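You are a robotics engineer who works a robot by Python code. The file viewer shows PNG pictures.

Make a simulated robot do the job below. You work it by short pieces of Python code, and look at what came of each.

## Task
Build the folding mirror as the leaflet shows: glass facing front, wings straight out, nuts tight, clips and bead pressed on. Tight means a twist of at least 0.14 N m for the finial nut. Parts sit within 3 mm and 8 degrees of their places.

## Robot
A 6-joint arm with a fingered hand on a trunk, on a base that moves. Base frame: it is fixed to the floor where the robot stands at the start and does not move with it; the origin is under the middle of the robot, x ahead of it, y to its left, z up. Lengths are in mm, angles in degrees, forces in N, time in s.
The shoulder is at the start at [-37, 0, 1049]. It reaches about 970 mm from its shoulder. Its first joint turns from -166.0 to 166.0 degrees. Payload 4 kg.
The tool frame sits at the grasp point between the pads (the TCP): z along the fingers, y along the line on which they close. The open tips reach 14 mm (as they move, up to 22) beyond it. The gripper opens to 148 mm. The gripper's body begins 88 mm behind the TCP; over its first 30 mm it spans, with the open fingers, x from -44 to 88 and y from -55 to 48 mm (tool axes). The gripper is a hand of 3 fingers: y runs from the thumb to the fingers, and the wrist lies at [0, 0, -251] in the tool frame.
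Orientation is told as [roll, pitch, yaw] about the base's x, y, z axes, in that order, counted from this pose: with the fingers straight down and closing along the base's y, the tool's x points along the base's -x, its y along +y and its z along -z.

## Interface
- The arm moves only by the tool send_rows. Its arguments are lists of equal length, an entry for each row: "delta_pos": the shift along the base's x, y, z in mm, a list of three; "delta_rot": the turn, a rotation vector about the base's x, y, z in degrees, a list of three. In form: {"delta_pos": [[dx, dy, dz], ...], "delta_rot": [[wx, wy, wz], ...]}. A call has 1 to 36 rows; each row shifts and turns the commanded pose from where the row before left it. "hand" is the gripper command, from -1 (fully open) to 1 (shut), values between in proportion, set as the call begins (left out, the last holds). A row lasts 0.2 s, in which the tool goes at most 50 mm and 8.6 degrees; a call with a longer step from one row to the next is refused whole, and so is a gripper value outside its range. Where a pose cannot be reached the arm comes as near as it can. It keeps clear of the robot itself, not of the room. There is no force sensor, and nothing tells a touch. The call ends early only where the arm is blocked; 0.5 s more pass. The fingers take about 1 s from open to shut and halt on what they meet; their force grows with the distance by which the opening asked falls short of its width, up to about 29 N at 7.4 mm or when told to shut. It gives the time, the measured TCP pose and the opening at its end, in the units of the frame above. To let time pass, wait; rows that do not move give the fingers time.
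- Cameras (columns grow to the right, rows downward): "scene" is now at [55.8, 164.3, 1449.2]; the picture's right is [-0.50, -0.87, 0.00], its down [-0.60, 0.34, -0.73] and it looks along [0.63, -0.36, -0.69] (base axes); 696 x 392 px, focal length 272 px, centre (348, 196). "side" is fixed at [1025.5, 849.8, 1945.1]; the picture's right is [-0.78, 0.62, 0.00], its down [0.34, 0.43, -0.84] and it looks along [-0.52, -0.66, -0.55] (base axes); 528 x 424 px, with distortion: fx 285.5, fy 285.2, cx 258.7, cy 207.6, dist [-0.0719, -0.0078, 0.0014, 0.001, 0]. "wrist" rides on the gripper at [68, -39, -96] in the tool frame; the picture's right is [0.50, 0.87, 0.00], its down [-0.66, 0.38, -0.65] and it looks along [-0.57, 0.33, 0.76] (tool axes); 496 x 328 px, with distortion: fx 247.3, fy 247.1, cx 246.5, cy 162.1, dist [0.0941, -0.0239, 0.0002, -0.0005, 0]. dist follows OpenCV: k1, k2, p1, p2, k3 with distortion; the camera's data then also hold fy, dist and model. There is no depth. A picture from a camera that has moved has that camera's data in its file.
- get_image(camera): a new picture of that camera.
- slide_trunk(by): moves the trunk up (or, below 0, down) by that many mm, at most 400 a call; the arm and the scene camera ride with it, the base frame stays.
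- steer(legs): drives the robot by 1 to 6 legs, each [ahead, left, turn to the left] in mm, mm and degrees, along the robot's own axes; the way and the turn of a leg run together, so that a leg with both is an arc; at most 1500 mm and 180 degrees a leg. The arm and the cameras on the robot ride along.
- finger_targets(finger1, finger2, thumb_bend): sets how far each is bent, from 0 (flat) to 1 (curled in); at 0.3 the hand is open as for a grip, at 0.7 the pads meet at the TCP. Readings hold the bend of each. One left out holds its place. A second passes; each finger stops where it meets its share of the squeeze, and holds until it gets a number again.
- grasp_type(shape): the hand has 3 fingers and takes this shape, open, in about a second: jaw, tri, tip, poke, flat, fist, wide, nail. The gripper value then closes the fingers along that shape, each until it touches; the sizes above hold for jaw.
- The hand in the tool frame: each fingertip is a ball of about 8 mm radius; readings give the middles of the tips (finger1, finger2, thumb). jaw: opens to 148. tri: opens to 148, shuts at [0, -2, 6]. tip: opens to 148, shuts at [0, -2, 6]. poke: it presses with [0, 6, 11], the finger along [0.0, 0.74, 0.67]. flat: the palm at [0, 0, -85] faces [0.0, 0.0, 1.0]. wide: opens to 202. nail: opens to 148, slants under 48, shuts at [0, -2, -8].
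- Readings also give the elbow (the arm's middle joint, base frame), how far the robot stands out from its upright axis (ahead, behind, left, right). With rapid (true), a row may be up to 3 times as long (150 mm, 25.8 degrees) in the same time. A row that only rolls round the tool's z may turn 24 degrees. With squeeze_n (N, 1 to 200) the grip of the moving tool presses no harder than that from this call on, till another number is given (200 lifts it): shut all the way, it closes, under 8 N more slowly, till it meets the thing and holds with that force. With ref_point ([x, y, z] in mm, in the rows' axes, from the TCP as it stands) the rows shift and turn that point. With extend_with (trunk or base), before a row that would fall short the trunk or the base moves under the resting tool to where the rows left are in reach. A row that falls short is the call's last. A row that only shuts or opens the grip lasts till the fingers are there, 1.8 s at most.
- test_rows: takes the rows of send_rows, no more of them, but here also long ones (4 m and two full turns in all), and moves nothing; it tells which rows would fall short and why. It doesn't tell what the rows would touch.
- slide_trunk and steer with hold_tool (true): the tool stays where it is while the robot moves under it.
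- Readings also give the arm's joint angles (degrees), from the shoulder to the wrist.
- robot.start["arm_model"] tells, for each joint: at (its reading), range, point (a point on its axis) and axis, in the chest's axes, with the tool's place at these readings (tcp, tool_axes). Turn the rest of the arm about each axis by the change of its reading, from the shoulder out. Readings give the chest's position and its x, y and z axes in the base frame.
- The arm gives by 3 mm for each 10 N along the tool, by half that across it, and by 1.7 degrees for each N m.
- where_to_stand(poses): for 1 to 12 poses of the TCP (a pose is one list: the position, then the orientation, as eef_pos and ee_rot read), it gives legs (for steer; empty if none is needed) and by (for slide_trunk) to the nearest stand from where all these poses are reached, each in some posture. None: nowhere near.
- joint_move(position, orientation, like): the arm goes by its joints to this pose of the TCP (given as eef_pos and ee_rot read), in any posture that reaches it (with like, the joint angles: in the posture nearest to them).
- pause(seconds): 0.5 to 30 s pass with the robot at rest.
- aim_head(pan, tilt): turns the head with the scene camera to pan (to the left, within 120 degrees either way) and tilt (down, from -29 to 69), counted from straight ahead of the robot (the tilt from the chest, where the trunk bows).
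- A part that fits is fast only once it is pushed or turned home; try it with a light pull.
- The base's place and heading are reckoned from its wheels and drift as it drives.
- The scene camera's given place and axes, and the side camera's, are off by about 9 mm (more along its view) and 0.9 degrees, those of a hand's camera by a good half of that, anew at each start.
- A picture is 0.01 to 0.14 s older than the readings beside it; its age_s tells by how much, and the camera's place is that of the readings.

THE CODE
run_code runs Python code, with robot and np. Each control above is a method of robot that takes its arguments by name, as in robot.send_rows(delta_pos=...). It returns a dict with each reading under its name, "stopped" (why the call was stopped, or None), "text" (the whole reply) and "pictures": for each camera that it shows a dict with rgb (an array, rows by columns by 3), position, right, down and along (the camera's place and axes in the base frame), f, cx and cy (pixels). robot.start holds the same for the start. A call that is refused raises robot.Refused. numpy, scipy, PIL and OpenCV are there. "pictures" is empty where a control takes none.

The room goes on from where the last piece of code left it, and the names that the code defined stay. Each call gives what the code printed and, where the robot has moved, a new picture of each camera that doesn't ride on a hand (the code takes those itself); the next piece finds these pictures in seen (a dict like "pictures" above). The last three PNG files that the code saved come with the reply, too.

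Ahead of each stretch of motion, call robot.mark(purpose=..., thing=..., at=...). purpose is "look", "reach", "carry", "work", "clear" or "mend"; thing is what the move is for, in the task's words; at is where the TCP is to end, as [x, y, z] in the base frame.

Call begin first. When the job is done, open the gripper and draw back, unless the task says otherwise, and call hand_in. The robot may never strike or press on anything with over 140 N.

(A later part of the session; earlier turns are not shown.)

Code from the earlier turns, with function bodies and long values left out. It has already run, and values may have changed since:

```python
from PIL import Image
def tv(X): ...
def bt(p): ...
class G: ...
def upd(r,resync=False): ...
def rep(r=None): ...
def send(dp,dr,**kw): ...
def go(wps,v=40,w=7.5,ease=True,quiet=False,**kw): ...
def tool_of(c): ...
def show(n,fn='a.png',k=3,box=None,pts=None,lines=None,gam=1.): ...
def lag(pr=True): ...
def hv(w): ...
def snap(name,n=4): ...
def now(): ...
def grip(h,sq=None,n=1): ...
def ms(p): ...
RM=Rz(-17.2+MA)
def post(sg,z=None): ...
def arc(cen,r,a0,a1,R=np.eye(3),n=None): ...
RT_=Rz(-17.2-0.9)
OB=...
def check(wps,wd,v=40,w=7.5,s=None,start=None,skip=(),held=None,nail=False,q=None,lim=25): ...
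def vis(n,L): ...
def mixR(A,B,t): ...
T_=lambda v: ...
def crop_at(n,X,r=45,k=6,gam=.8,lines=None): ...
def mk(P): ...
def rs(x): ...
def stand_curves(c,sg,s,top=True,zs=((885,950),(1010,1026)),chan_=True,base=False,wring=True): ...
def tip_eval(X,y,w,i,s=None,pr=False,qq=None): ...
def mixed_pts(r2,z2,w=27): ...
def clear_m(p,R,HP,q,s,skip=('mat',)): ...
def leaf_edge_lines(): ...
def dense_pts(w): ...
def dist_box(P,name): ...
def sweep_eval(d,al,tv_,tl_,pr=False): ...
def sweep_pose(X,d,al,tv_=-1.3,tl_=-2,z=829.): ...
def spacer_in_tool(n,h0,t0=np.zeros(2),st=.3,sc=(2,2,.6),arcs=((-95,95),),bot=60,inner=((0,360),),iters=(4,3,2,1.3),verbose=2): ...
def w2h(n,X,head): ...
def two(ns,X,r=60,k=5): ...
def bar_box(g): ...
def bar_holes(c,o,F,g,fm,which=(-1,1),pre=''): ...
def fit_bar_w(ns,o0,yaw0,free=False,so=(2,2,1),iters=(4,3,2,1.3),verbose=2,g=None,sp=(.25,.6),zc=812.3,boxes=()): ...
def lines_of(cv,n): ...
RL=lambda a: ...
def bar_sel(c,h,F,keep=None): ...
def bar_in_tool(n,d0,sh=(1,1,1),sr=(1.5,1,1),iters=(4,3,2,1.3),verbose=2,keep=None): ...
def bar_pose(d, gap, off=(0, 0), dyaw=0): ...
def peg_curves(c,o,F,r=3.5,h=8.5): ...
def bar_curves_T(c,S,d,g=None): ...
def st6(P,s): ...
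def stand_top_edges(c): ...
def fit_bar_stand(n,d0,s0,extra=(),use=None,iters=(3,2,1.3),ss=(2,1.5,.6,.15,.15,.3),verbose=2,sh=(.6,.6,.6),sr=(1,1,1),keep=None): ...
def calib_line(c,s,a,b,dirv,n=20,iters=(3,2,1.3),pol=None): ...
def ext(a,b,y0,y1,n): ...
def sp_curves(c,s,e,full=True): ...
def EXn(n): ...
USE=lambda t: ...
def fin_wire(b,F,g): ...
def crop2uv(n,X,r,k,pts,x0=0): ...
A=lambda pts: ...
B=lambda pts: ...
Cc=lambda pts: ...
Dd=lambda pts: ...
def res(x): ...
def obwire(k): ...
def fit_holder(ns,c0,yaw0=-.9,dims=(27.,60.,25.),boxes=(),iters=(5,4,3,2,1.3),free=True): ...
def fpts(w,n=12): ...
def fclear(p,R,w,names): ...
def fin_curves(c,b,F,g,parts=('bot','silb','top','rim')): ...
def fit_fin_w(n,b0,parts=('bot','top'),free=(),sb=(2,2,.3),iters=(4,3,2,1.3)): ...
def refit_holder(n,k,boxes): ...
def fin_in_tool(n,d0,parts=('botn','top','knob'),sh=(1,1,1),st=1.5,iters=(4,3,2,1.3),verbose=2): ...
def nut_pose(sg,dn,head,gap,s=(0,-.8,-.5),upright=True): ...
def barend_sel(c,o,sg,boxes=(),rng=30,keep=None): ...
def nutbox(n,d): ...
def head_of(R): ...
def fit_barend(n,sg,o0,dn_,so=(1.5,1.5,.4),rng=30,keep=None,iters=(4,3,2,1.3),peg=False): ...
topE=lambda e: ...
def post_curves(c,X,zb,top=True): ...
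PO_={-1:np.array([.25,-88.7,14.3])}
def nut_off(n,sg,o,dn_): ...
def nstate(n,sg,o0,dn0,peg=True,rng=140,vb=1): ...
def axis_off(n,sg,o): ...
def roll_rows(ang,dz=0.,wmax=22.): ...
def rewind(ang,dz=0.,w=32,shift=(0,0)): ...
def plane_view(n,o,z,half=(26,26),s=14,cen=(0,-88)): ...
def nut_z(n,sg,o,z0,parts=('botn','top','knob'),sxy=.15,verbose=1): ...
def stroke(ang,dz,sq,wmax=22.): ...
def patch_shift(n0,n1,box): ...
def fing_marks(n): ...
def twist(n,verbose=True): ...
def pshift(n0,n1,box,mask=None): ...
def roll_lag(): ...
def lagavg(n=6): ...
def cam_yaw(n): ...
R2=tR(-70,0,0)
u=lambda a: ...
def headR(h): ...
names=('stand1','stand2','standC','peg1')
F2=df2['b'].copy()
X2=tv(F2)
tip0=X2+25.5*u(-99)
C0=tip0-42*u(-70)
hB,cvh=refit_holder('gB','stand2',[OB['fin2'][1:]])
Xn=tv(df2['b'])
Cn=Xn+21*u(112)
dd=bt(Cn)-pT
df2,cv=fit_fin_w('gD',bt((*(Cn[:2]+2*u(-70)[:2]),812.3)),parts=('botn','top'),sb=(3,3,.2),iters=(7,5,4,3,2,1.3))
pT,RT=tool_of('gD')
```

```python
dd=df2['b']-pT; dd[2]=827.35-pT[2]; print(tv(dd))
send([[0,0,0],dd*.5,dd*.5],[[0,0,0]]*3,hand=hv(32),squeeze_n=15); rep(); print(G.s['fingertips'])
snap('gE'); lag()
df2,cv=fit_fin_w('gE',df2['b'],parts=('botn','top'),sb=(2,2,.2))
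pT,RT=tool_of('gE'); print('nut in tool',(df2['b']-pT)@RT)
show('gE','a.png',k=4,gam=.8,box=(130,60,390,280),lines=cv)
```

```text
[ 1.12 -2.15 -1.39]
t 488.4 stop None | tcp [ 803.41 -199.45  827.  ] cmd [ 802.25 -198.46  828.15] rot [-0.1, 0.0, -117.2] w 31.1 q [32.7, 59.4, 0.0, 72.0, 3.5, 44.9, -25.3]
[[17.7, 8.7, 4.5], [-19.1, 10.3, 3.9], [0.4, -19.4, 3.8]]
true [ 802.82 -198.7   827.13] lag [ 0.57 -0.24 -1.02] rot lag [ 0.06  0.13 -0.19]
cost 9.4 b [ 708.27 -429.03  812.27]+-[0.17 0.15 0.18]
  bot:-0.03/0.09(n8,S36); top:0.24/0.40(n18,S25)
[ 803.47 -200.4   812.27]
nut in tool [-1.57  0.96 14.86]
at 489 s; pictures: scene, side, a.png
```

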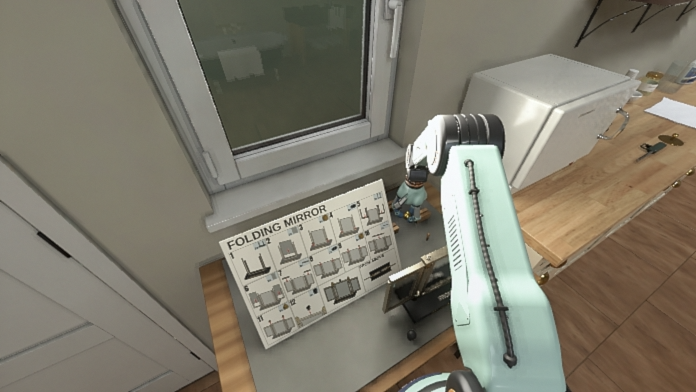

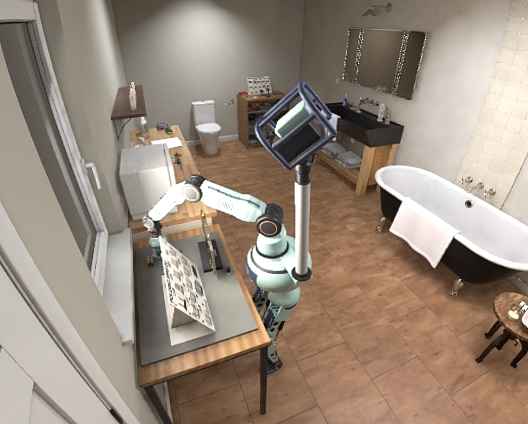

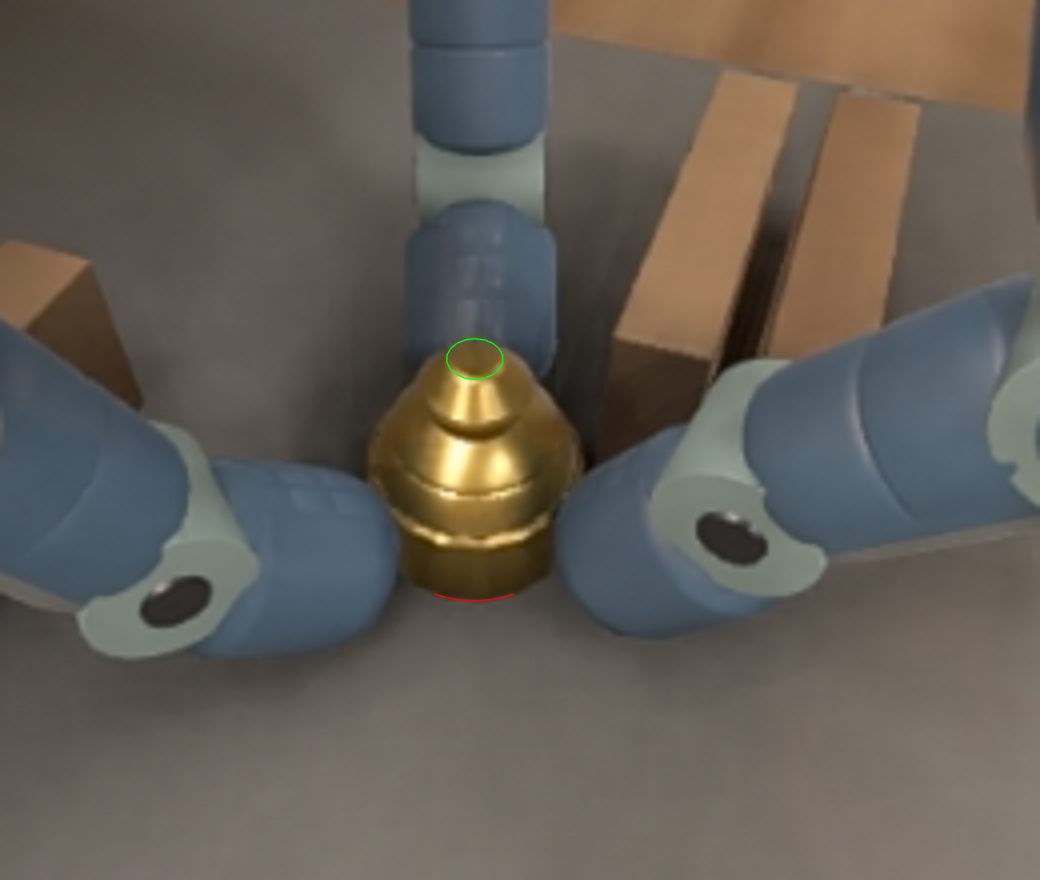

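```python
send([T_((.2,-.4,-1.0))],[[0,0,0]]); lag()
grip(1,14); grip(1,14)
snap('gF'); lag()
dnE,cv=fin_in_tool('gF',dict(h=np.array([1,.3,-(tool_of('gF')[0][2]-812.27)]),t=np.zeros(2)),sh=(1,1,.3),st=.7)
robot.mark(purpose='carry',thing='finial nut',at=post(1,1050).tolist())
go([(G.p+[0,0,7],None)],v=3)
snap('gG'); lag(); print(G.s['fingertips'])
dnF,cv=fin_in_tool('gG',dnE,sh=(.5,.5,.4),st=1)
Image.fromarray(np.hstack([crop_at(n,tool_of(n)[0]-[0,0,3],42,8,.75,lines=l) for n,l in(('gF',None),('gG',cv))])).save('a.png')
```

```text
true [ 802.57 -198.59  825.75] lag [ 0.12  0.27 -1.41] rot lag [ 0.02  0.17 -0.21]
t 490.0 stop None | tcp [ 803.01 -197.48  826.2 ] cmd [ 802.45 -198.86  827.15] rot [-0.1, 0.0, -117.2] w 22.6 q [32.7, 59.5, 0.0, 72.0, 3.5, 44.8, -25.3]
[[14.0, 8.8, 6.5], [-17.1, 10.5, 6.3], [-0.5, -17.3, 4.6]] [0.65, 0.64, 0.64]
t 490.8 stop None | tcp [ 803.04 -197.57  826.1 ] cmd [ 802.45 -198.86  827.15] rot [-0.1, 0.0, -117.2] w 22.9 q [32.7, 59.5, 0.0, 72.0, 3.4, 44.8, -25.3]
[[15.3, 7.7, 4.5], [-16.7, 9.4, 4.5], [-0.5, -17.3, 4.6]] [0.65, 0.64, 0.64]
true [ 802.7  -198.66  825.9 ] lag [ 0.25  0.2  -1.26] rot lag [ 0.02  0.17 -0.21]
cost 17.0 h [  1.87   0.3  -13.55]+-[0.19 0.29 0.27] | t [-0.01  0.92]+-[0.58 0.39]
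  bot:-0.06/0.07(n8,S31); top:0.27/0.47(n17,S32); knob:0.29/0.33(n13,S35)
t 492.1 stop None | tcp [ 802.83 -198.58  834.8 ] cmd [ 802.45 -198.86  834.15] rot [-0.1, 0.0, -117.2] w 23.6 q [32.7, 58.6, 0.0, 72.5, 3.4, 45.2, -25.3]
true [ 803.07 -198.8   834.25] lag [0.62 0.06 0.09] rot lag [ 0.05  0.1  -0.2 ]
[[15.3, 7.7, 4.5], [-16.7, 9.4, 4.5], [-0.5, -17.3, 4.6]]
cost 13.8 h [  1.9    0.34 -13.66]+-[0.21 0.31 0.34] | t [-0.06  1.34]+-[0.65 0.46]
  bot:-0.06/0.14(n8,S8); top:0.30/0.33(n17,S29); knob:0.30/0.37(n12,S44)
at 492 s; pictures: scene, side, a.png
```

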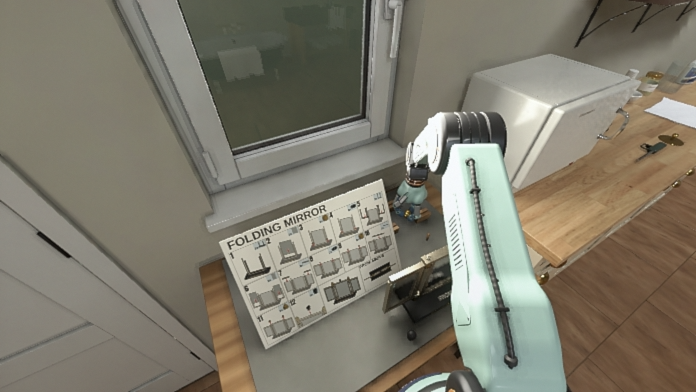

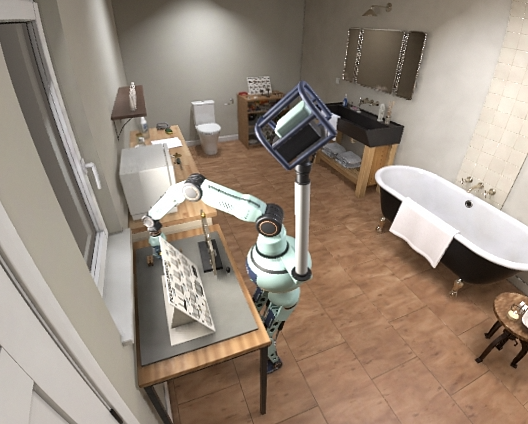

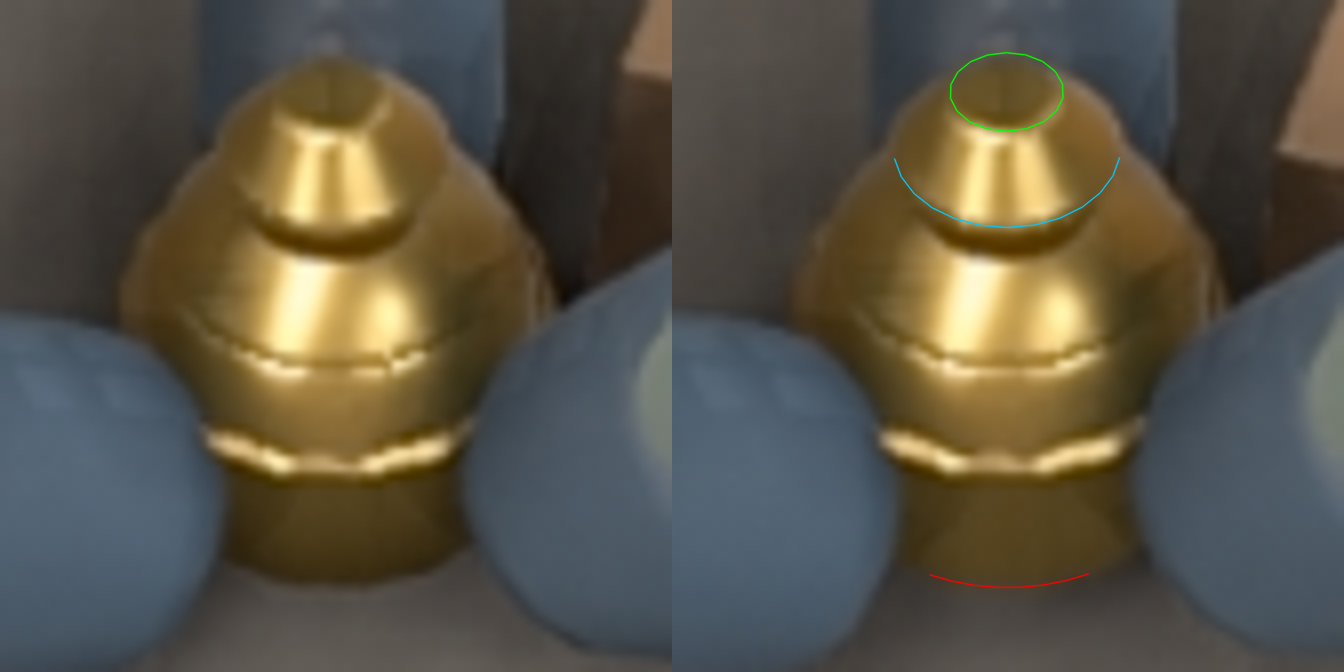

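```python
dn=dict(h=np.array([1.88,.32,-13.6]),t=np.array([0,.8]))
ph,Rh=nut_pose(1,dn,-45,24,s=(0,0,0)); print(tv(ph))
OB.pop('fin2',None); held=np.array([[0,0,6,13.]])
W=[(G.p+[0,0,28],None,12),(G.p+T_((-6,2,70)),None,28),(bt((745,-185,1005)),mixR(G.R,Rh,.2)),(bt((660,-130,1092)),mixR(G.R,Rh,.6)),(ph+T_((28,-25,20)),Rh,30),(ph,Rh,15)]
check(W,22,held=held,skip=('mat',),lim=30)
go(W,v=42)
snap('gH'); lag(); print(G.s['fingertips'])
dnG,cv=fin_in_tool('gH',dn,sh=(.5,.5,.5),st=1)
_nutbox=nutbox
def nutbox(n,d): return _nutbox(n,d)+[OB['nutR'][1:]]
oG,cvb=fit_barend('gH',1,ms((0,.5,1028.2)),dnG,rng=140,keep=topE,peg=True)
show('gH','a.png',k=5,gam=.8,box=(150,70,370,280),lines=cv+cvb)
zb=oG[2]; Xp=oG+RM@[0,88-.7,0]
Image.fromarray(np.hstack([crop_at('gH',post(1,1030),24,15,1.),crop_at('gH',post(1,1030),24,15,1.,lines=cvb+[arc(Xp+[0,0,14.3],3.25,0,360),arc(Xp,3.9,0,360),arc(oG+RM[:,1]*88,4.72,0,360)])])).save('b.png')
```

```text
[ 549.29  -13.93 1079.7 ]
   stand2:4.5 held@[802.0, -199.0, 834.0]; post1:18.6 held@[549.0, -14.0, 1080.0]; standC:20.5 finger@[802.0, -199.0, 834.0]
   q end [ 31.  -5.   0. 134.   3.  47. -49.]
t 496.4 stop None | tcp [ 548.42  -13.85 1077.9 ] cmd [ 549.29  -13.93 1079.7 ] rot [-0.3, -0.1, -92.1] w 22.9 q [31.3, -5.3, 0.0, 134.3, 3.0, 47.0, -48.5]
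true [ 548.51  -14.03 1078.13] lag [-0.79 -0.09 -1.57] rot lag [-0.15  0.2  -0.04]
[[15.3, 7.7, 4.5], [-16.8, 9.5, 5.9], [0.2, -15.4, 4.1]]
cost 23.1 h [  2.33   0.6  -13.34]+-[0.24 0.32 0.39] | t [-1.06  0.35]+-[0.67 0.5 ]
  bot:0.17/0.27(n7,S67); top:-0.15/0.66(n15,S119); knob:-0.09/0.10(n9,S63)
cost 59.3 o [ 488.28 -259.2  1028.02]+-[0.1  0.15 0.27]
  x:-y+z:0.91/0.91(n28,S44); x:-y+z:1.05/1.05(n4,S10); x:-y+z:-0.08/0.08(n9,S147); x:+y+z:-0.87/0.87(n18,S69); y:+z+x:-0.00/0.04(n13,S160); pegbase:0.02/0.58(n5,S11); pegsil:0.06/0.63(n4,S7)
bar top centre [  -1.12   -0.52 1028.02]
at 496 s; pictures: scene, side, a.png, b.png
```

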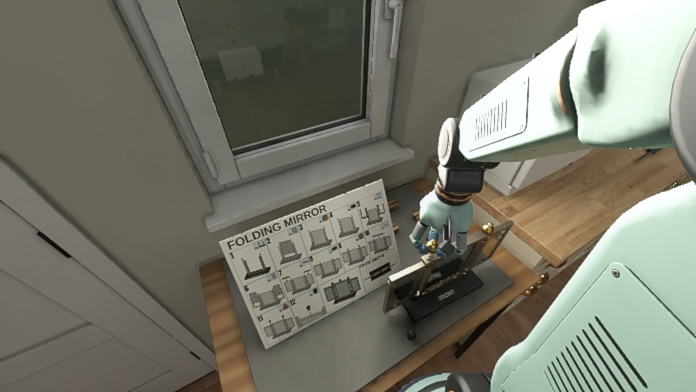

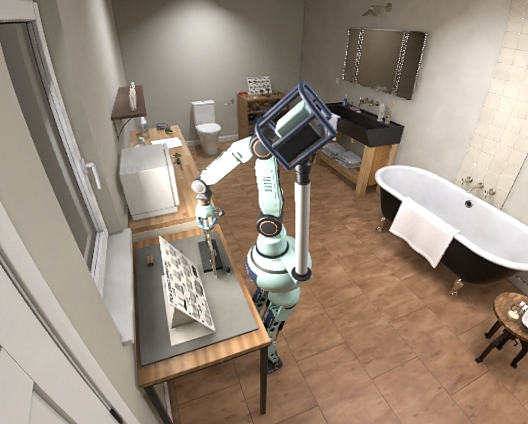

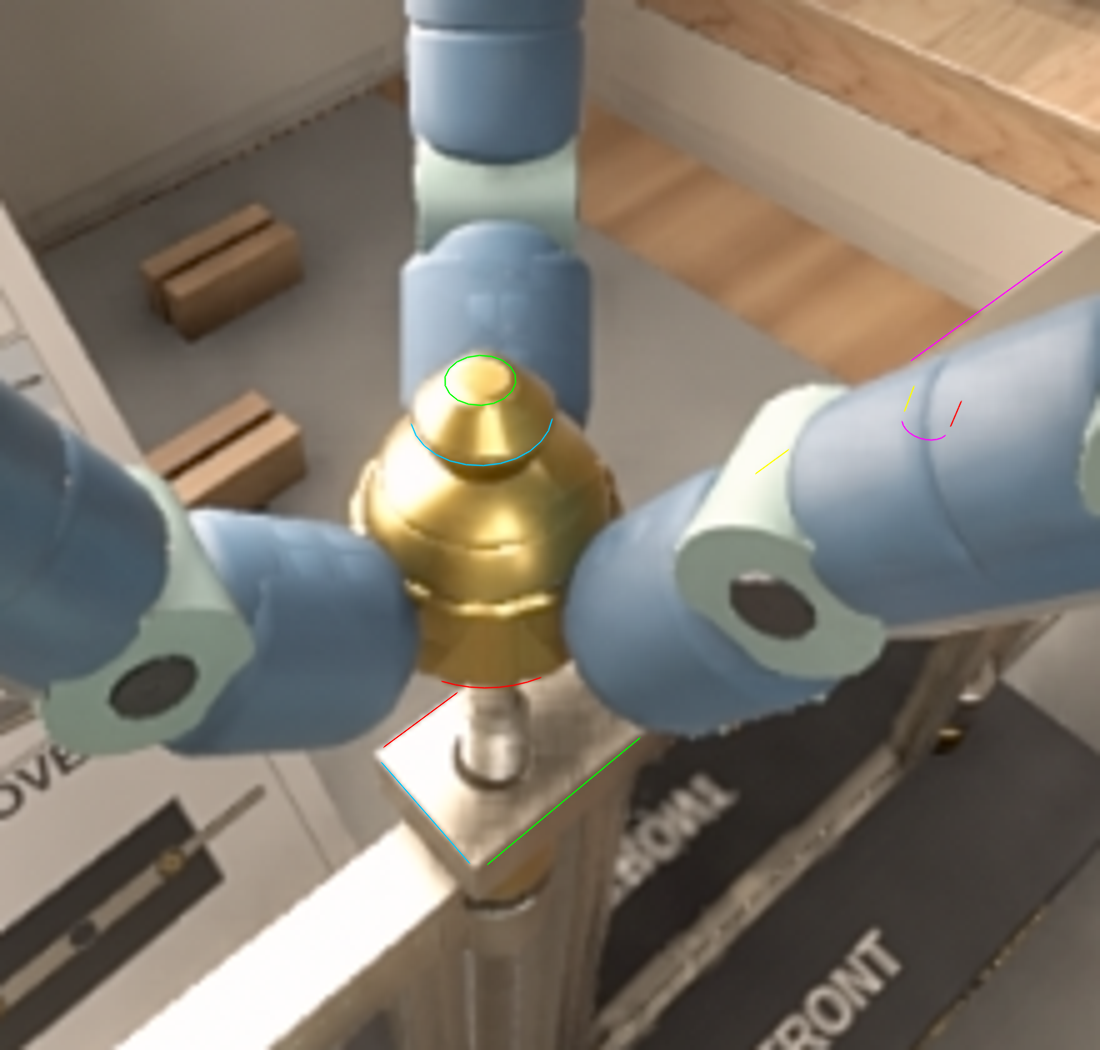

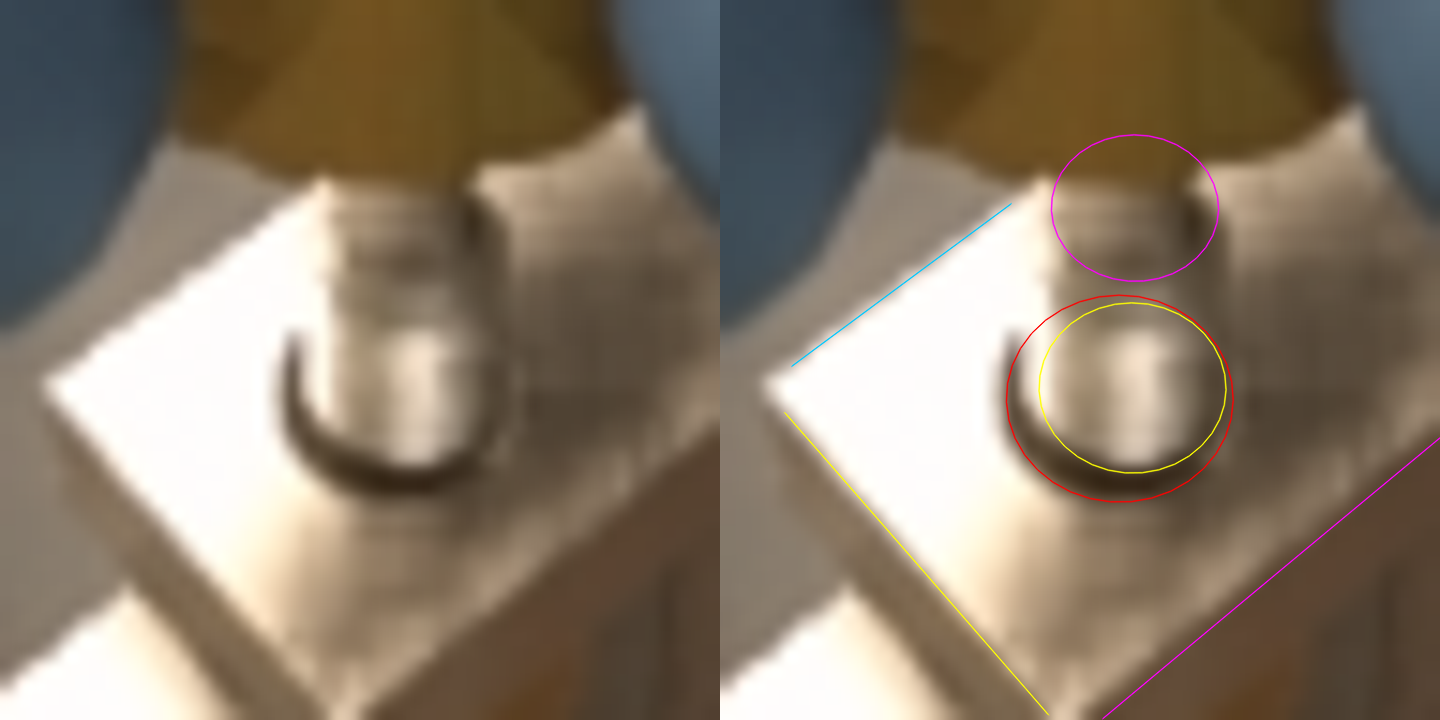

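```python
Xpost=Xp+RM@[.45,0,0]
oG,cvb=fit_barend('gH',1,oG,dnG,rng=28,keep=topE,peg=False,so=(1.5,1.5,.2))
PO_[1]=np.r_[((Xpost-oG)@RM)[:2],14.3]; print(PO_[1])
dn=dict(h=np.array([2.15,.5,-13.45]),t=np.array([-.4,.5]))
off=nut_off('gH',1,oG,dn)
mv=RM@np.array([-off[0],-off[1],-off[2]+2.])
go([(G.p+mv*[1,1,.6],None),(G.p+mv,None)],v=8)
snap('gI'); lag()
oH,cvb=fit_barend('gI',1,oG,dn,rng=28,keep=topE,so=(1.5,1.5,.2)); off=nut_off('gI',1,oH,dn)
dnH,cv=fin_in_tool('gI',dn,sh=(.5,.5,.5),st=1)
show('gI','a.png',k=6,gam=.8,box=(170,110,330,270),lines=cvb+cv)
```

```text
cost 9.3 o [ 488.61 -259.34 1027.95]+-[0.11 0.12 0.2 ]
  x:-y+z:0.36/0.36(n9,S146); x:+y+z:-0.35/0.35(n18,S70); y:+z+x:-0.00/0.05(n13,S161)
bar top centre [  -0.77   -0.54 1027.95]
[ 0.1  87.32 14.3 ]
nut mouth - post top [ 0.17  0.99 22.42] tool lean [0.19 0.16]
t 497.9 stop None | tcp [ 550.04  -16.38 1058.5 ] cmd [ 549.05  -14.91 1059.28] rot [-0.3, -0.1, -92.1] w 23.2 q [31.4, -2.7, 0.0, 135.8, 3.2, 43.1, -49.1]
true [ 549.82  -16.18 1058.96] lag [ 0.77 -1.28 -0.31] rot lag [-0.15  0.23 -0.06]
cost 4.2 o [ 490.21 -260.1  1027.96]+-[0.1  0.12 0.2 ]
  x:+y+z:-0.02/0.02(n12,S53); y:+z+x:0.01/0.07(n10,S86)
bar top centre [   1.     -0.65 1027.96]
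nut mouth - post top [-0.14 -0.95  3.25] tool lean [0.22 0.17]
cost 19.3 h [  2.36   0.53 -13.39]+-[0.23 0.32 0.38] | t [-0.71  0.67]+-[0.66 0.51]
  bot:0.02/0.24(n7,S38); top:0.09/0.29(n17,S99); knob:0.21/0.52(n8,S71)
at 498 s; pictures: scene, side, a.png
```

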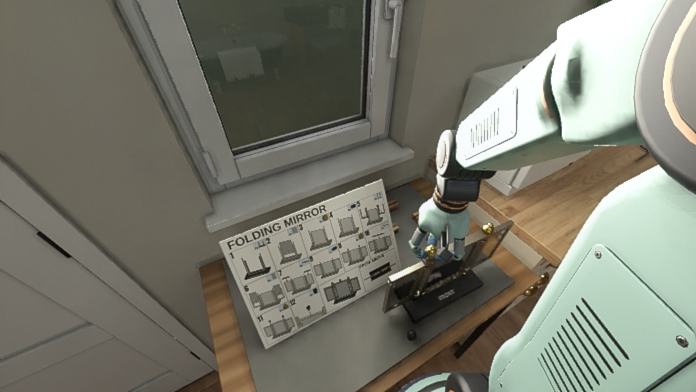

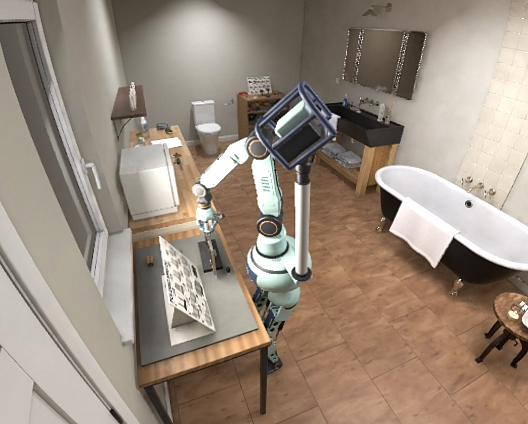

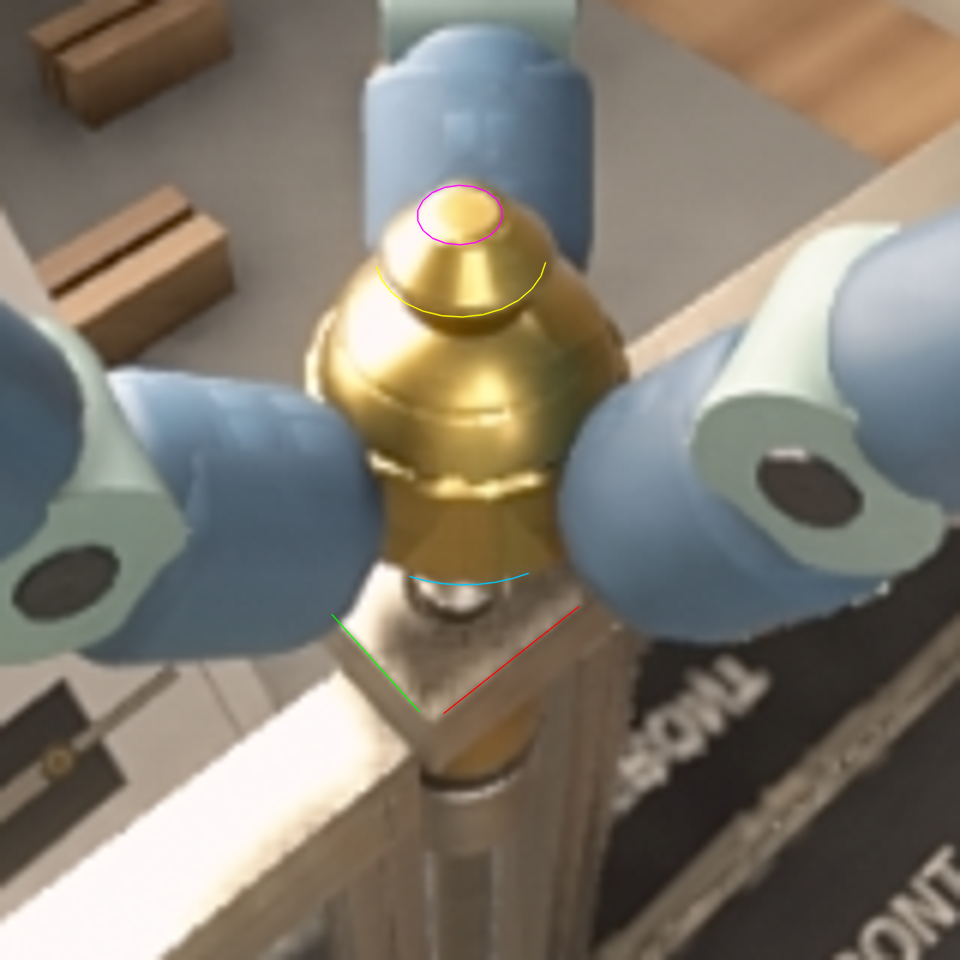

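```python
go([(G.p+RM@np.array([.1,.75,-2.]),None),(G.p+RM@np.array([.1,.75,-6.3]),None)],v=1.8)
oJ,dnJ,off,L_=nstate('gJ',1,oH,dn,peg=False,rng=28)
show('gJ','a.png',k=6,gam=.8,box=(170,110,330,270),lines=L_)
```

```text
t 499.6 stop None | tcp [ 549.42  -13.01 1051.8 ] cmd [ 549.21  -14.17 1052.98] rot [-0.3, -0.1, -92.1] w 21.3 q [31.1, -2.2, 0.0, 136.5, 3.2, 41.9, -48.8]
true [ 549.28  -13.43 1052.22] lag [ 0.07  0.74 -0.76] rot lag [-0.17  0.24 -0.04]
bar [   0.67   -0.35 1027.94]
cost 21.9 h [  2.8    0.53 -13.39]+-[0.3  0.39 0.5 ] | t [-1.07  0.06]+-[0.78 0.56]
nut mouth - post top [-0.03  1.05 -3.42] tool lean [0.22 0.19]
at 500 s; pictures: scene, side, a.png
```

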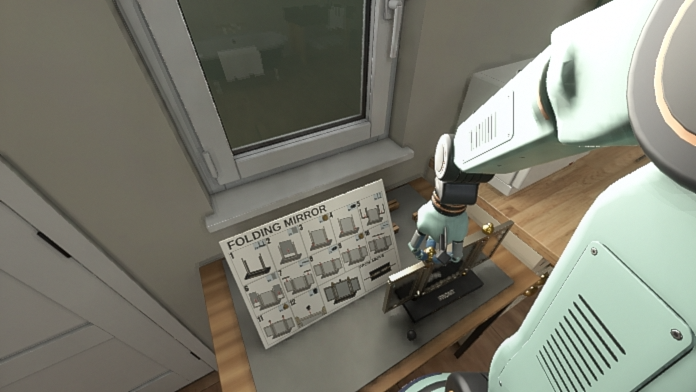

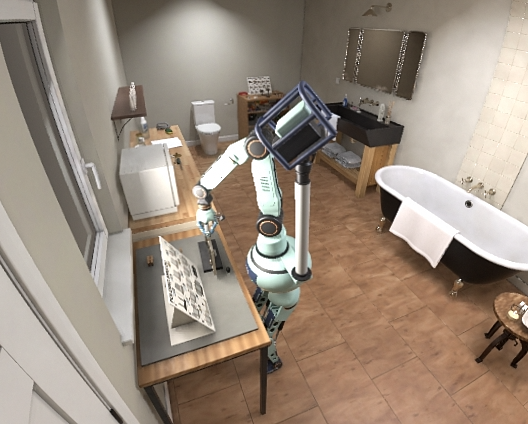

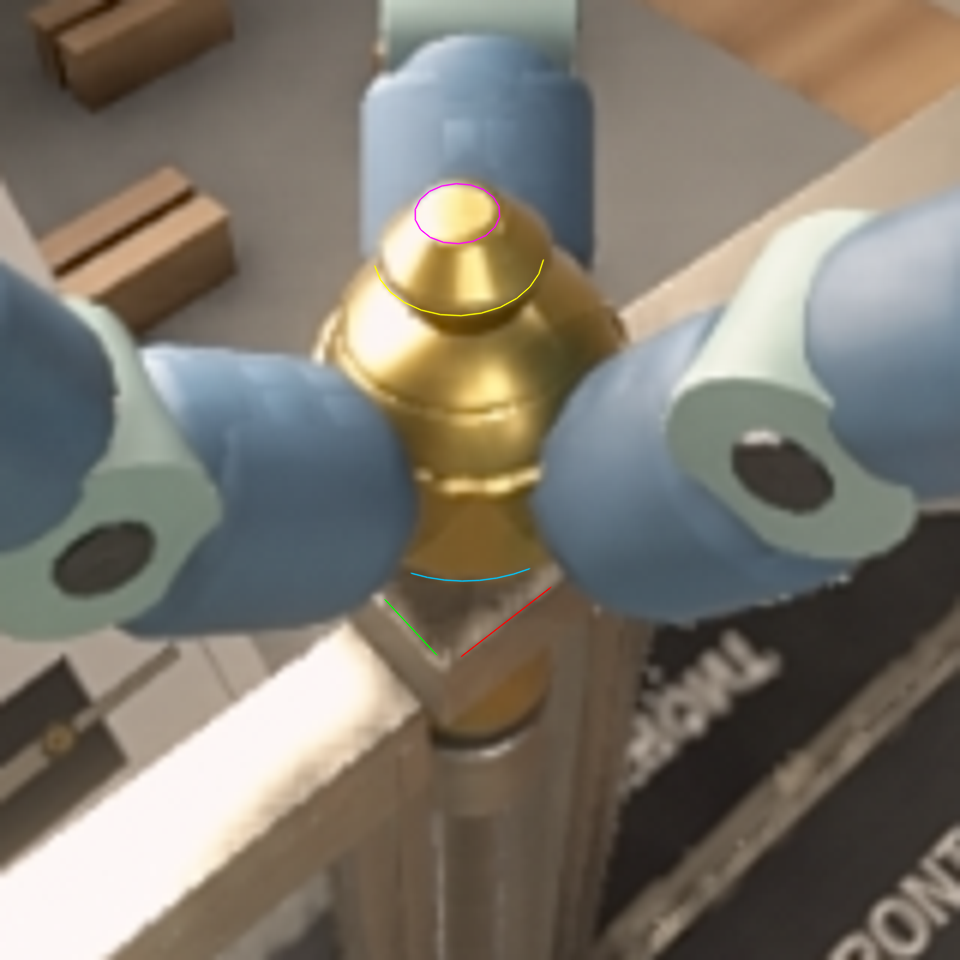

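```python
go([(G.p+RM@np.array([0,-.6,-4.4]),None)],v=1.8)
oJ,dnJ,off,L_=nstate('gK',1,oJ,dnJ,peg=False,rng=28); a=axis_off('gK',1,oJ); gap,cv=nut_z('gK',1,oJ,-7.5,sxy=.4)
show('gK','a.png',k=6,gam=.8,box=(170,110,330,270),lines=L_)
```

```text
t 500.9 stop None | tcp [ 548.74  -13.85 1048.3 ] cmd [ 549.16  -14.76 1048.58] rot [-0.2, -0.1, -92.1] w 21.2 q [31.2, -1.6, 0.0, 136.8, 3.5, 41.0, -49.1]
true [ 549.27  -14.31 1048.16] lag [ 0.11  0.45 -0.42] rot lag [-0.06  0.15 -0.07]
bar [   0.7    -1.33 1027.97]
cost 23.3 h [  2.89  -0.13 -13.96]+-[0.31 0.35 0.52] | t [-0.93 -0.44]+-[0.73 0.6 ]
nut mouth - post top [-0.36  0.62 -8.08] tool lean [0.15 0.07]
tips centre - post top [-2.44  2.61  0.89]
cost 24.5 e [ 0.3   0.33 -1.78]+-[0.22 0.2  0.37]
gK gap over bar 5.02
at 501 s; pictures: scene, side, a.png
```

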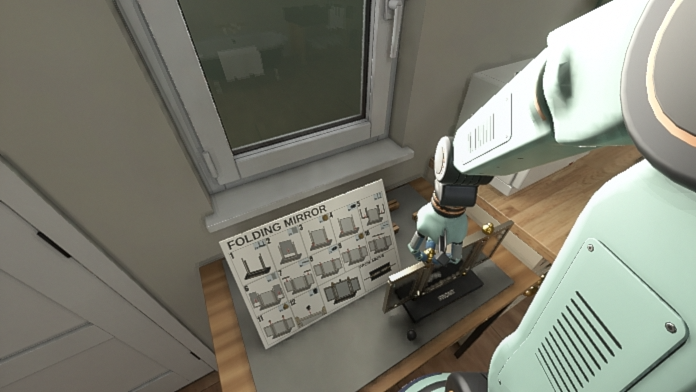

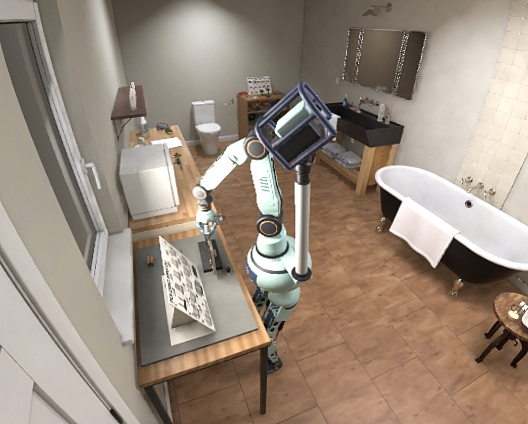

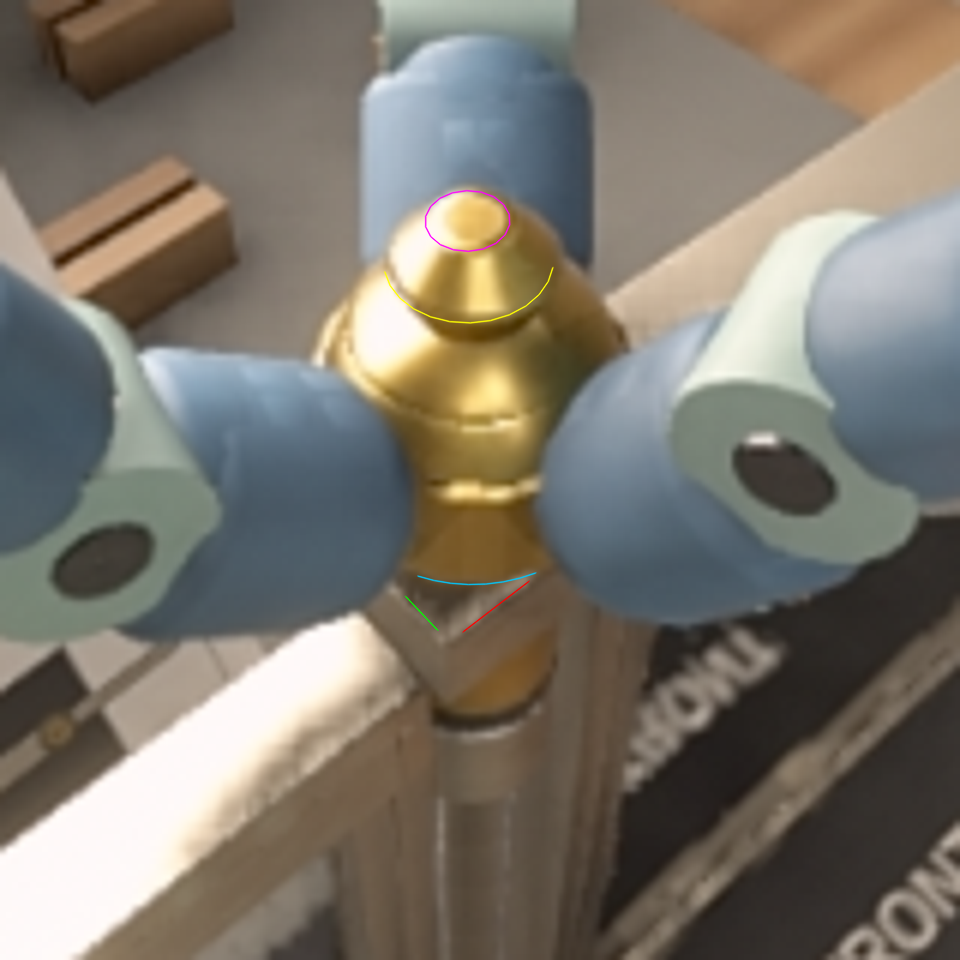

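```python
robot.mark(purpose='work',thing='finial nut',at=post(1,1043).tolist())
rewind(116,-1.3,shift=(2.0,-2.0))
snap('gL'); lag()
dnL,cv=fin_in_tool('gL',dict(h=np.array([0,0,-(tool_of('gL')[0][2]-1034.3)]),t=np.zeros(2)),sh=(1.5,1.5,.5),st=.4)
show('gL','a.png',k=4,gam=.8,box=(130,40,370,328),lines=cv)
```

```text
t 503.7 stop None | tcp [ 551.78  -16.58 1046.2 ] cmd [ 551.01  -16.91 1047.28] rot [0.0, -0.1, 24.2] w 33.4 q [31.4, -0.9, 0.0, 136.3, 3.7, 40.7, -165.6]
true [ 552.2   -16.2  1046.23] lag [ 1.2   0.71 -1.04] rot lag [ 0.04 -0.02  0.18]
cost 26.8 h [  1.68   1.39 -12.04]+-[0.26 0.21 0.37] | t [-0.01 -0.08]+-[0.38 0.35]
  bot:0.07/0.22(n8,S28); top:0.16/0.34(n15,S56); knob:0.54/0.83(n11,S58)
at 504 s; pictures: scene, side, a.png
```

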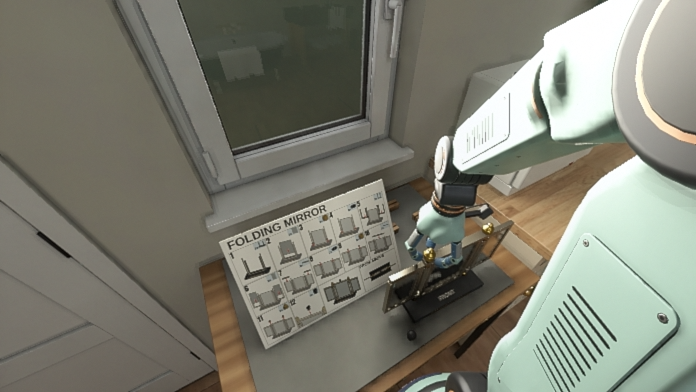

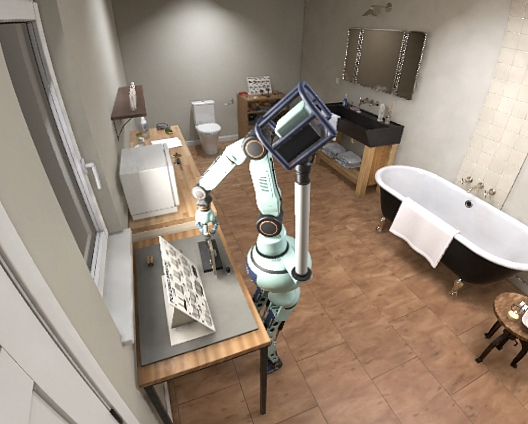

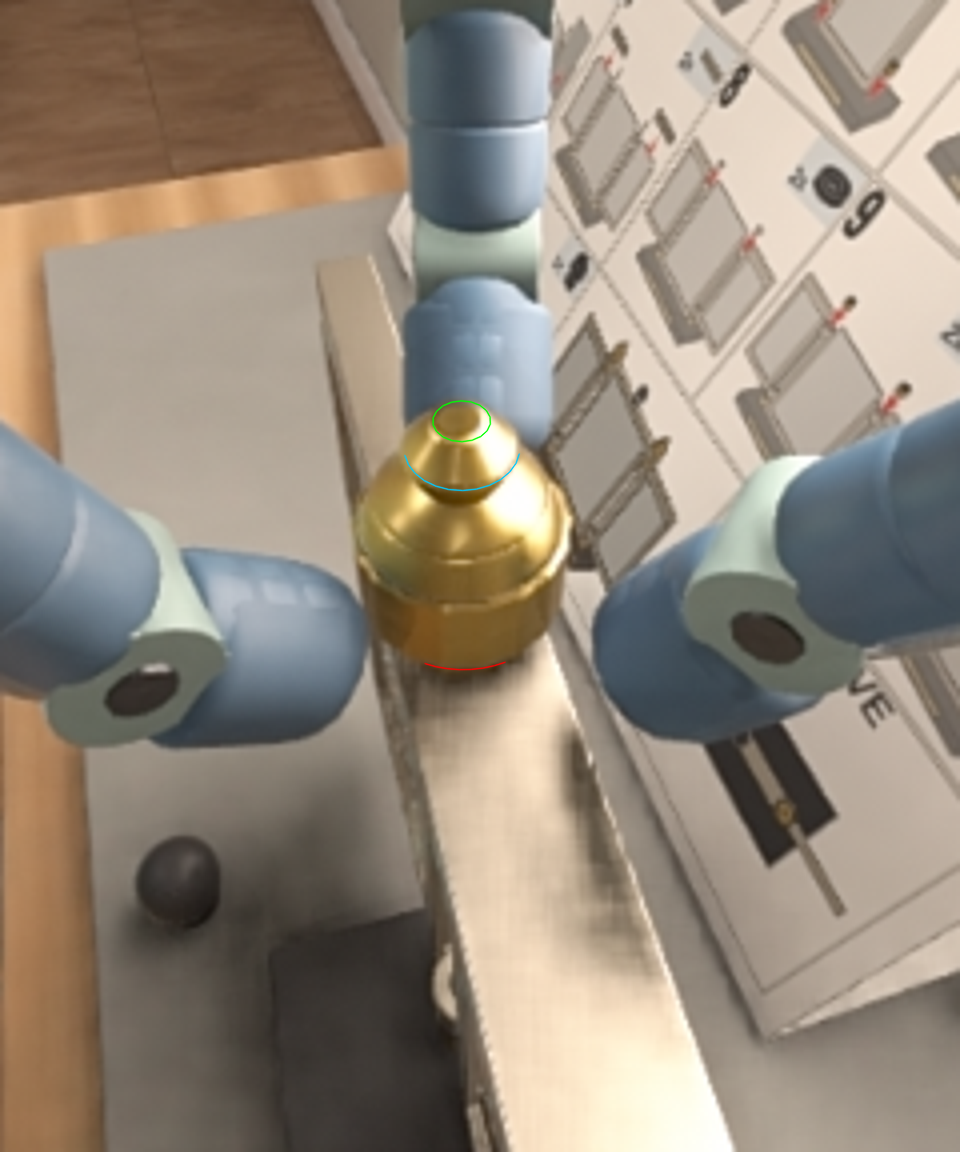

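```python
send([T_((-.8,1.5,0))],[[0,0,0]])
snap('gM'); lag()
dnM,cv=fin_in_tool('gM',dict(h=np.array([0,0,-(tool_of('gM')[0][2]-1034.5)]),t=np.zeros(2)),sh=(1.5,1.5,.4),st=.4)
show('gM','a.png',k=5,gam=.8,box=(160,110,340,250),lines=cv)
```

```text
true [ 551.48  -16.65 1046.4 ] lag [ 1.27 -1.24 -0.88] rot lag [-0.05  0.1   0.  ]
cost 23.3 h [  1.34   0.28 -11.98]+-[0.22 0.21 0.32] | t [ 0.02 -0.12]+-[0.38 0.33]
  bot:0.08/0.12(n7,S28); top:0.29/0.29(n19,S59); knob:-0.38/0.63(n11,S49)
at 504 s; pictures: scene, side, a.png
```

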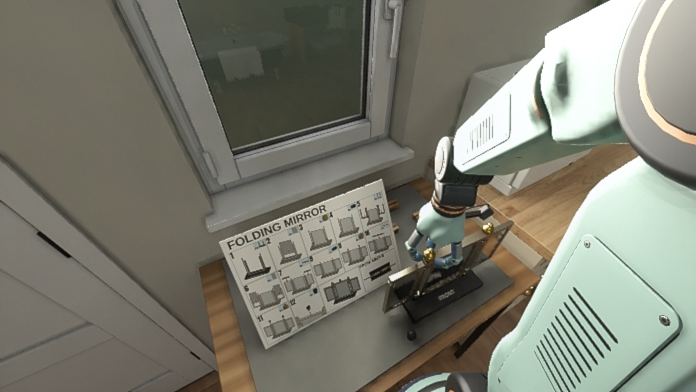

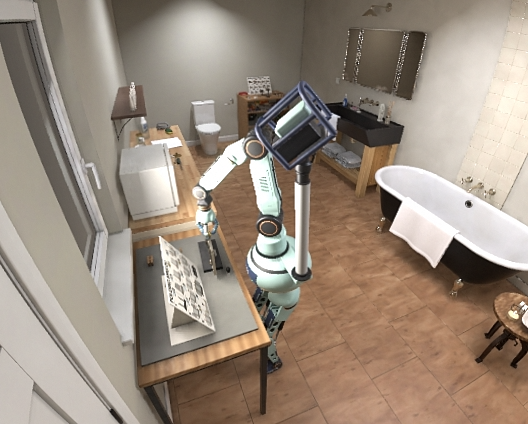

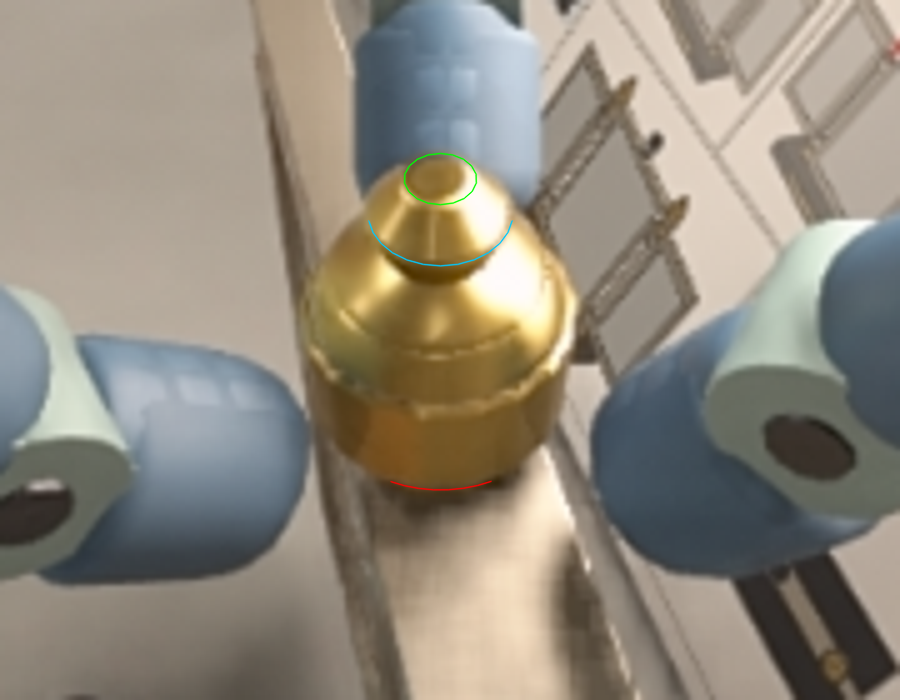

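```python
upd(robot.send_rows(delta_pos=[[0,0,0]],delta_rot=[[0,0,0]],hand=1,squeeze_n=10))
dp,dr=roll_rows(332,-1.5,20); dp[0,2]-=.5; dp[1,2]-=.2; send(dp,dr); rep(); lag(); snap('gN1'); twist('gN1')
rewind(332,.4); snap('gR1'); lag()
stroke(332,-1.0,10); snap('gN2'); twist('gN2')
show('gN1','a.png',k=5,gam=.8,box=(160,60,340,280)); show('gN2','b.png',k=5,gam=.8,box=(160,60,340,280))
```

```text
t 509.2 stop None | tcp [ 551.66  -16.19 1043.8 ] cmd [ 550.21  -15.41 1045.08] rot [0.2, -0.2, 51.9] w 22.4 q [31.5, -0.7, 0.0, 136.5, 4.0, 40.5, 166.2]
true [ 551.47  -16.22 1044.03] lag [ 1.27 -0.81 -1.05] rot lag [ 0.25  0.12 -0.09]
gN1 tangential [-8.93  0.74  5.45] sum -2.74 radial [34.5 28.7]
t 513.9 stop None | tcp [ 551.38  -15.97 1044.2 ] cmd [ 550.21  -15.41 1045.48] rot [0.1, -0.1, 24.2] w 30.6 q [31.4, -0.9, 0.0, 136.7, 3.9, 40.5, -166.0]
true [ 550.79  -15.7  1044.7 ] lag [ 0.58 -0.29 -0.78] rot lag [ 0.15 -0.    0.21]
t 519.0 stop None | tcp [ 550.12  -16.98 1043.1 ] cmd [ 550.21  -15.41 1044.48] rot [-0.1, 0.1, 52.0] w 21.3 q [31.3, -0.8, 0.0, 136.9, 3.7, 40.0, 166.6]
w at grip 20.7 [[14.6, 8.8, 6.4], [-15.0, 8.8, 6.8], [-0.5, -18.3, 5.7]]
true [ 550.19  -17.   1043.26] lag [-0.01 -1.6  -1.21] rot lag [-0.05 -0.04  0.  ]
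gN2 tangential [-9.09 -0.01  5.64] sum -3.46 radial [34.  28.9]
at 519 s; pictures: scene, side, a.png, b.png
```

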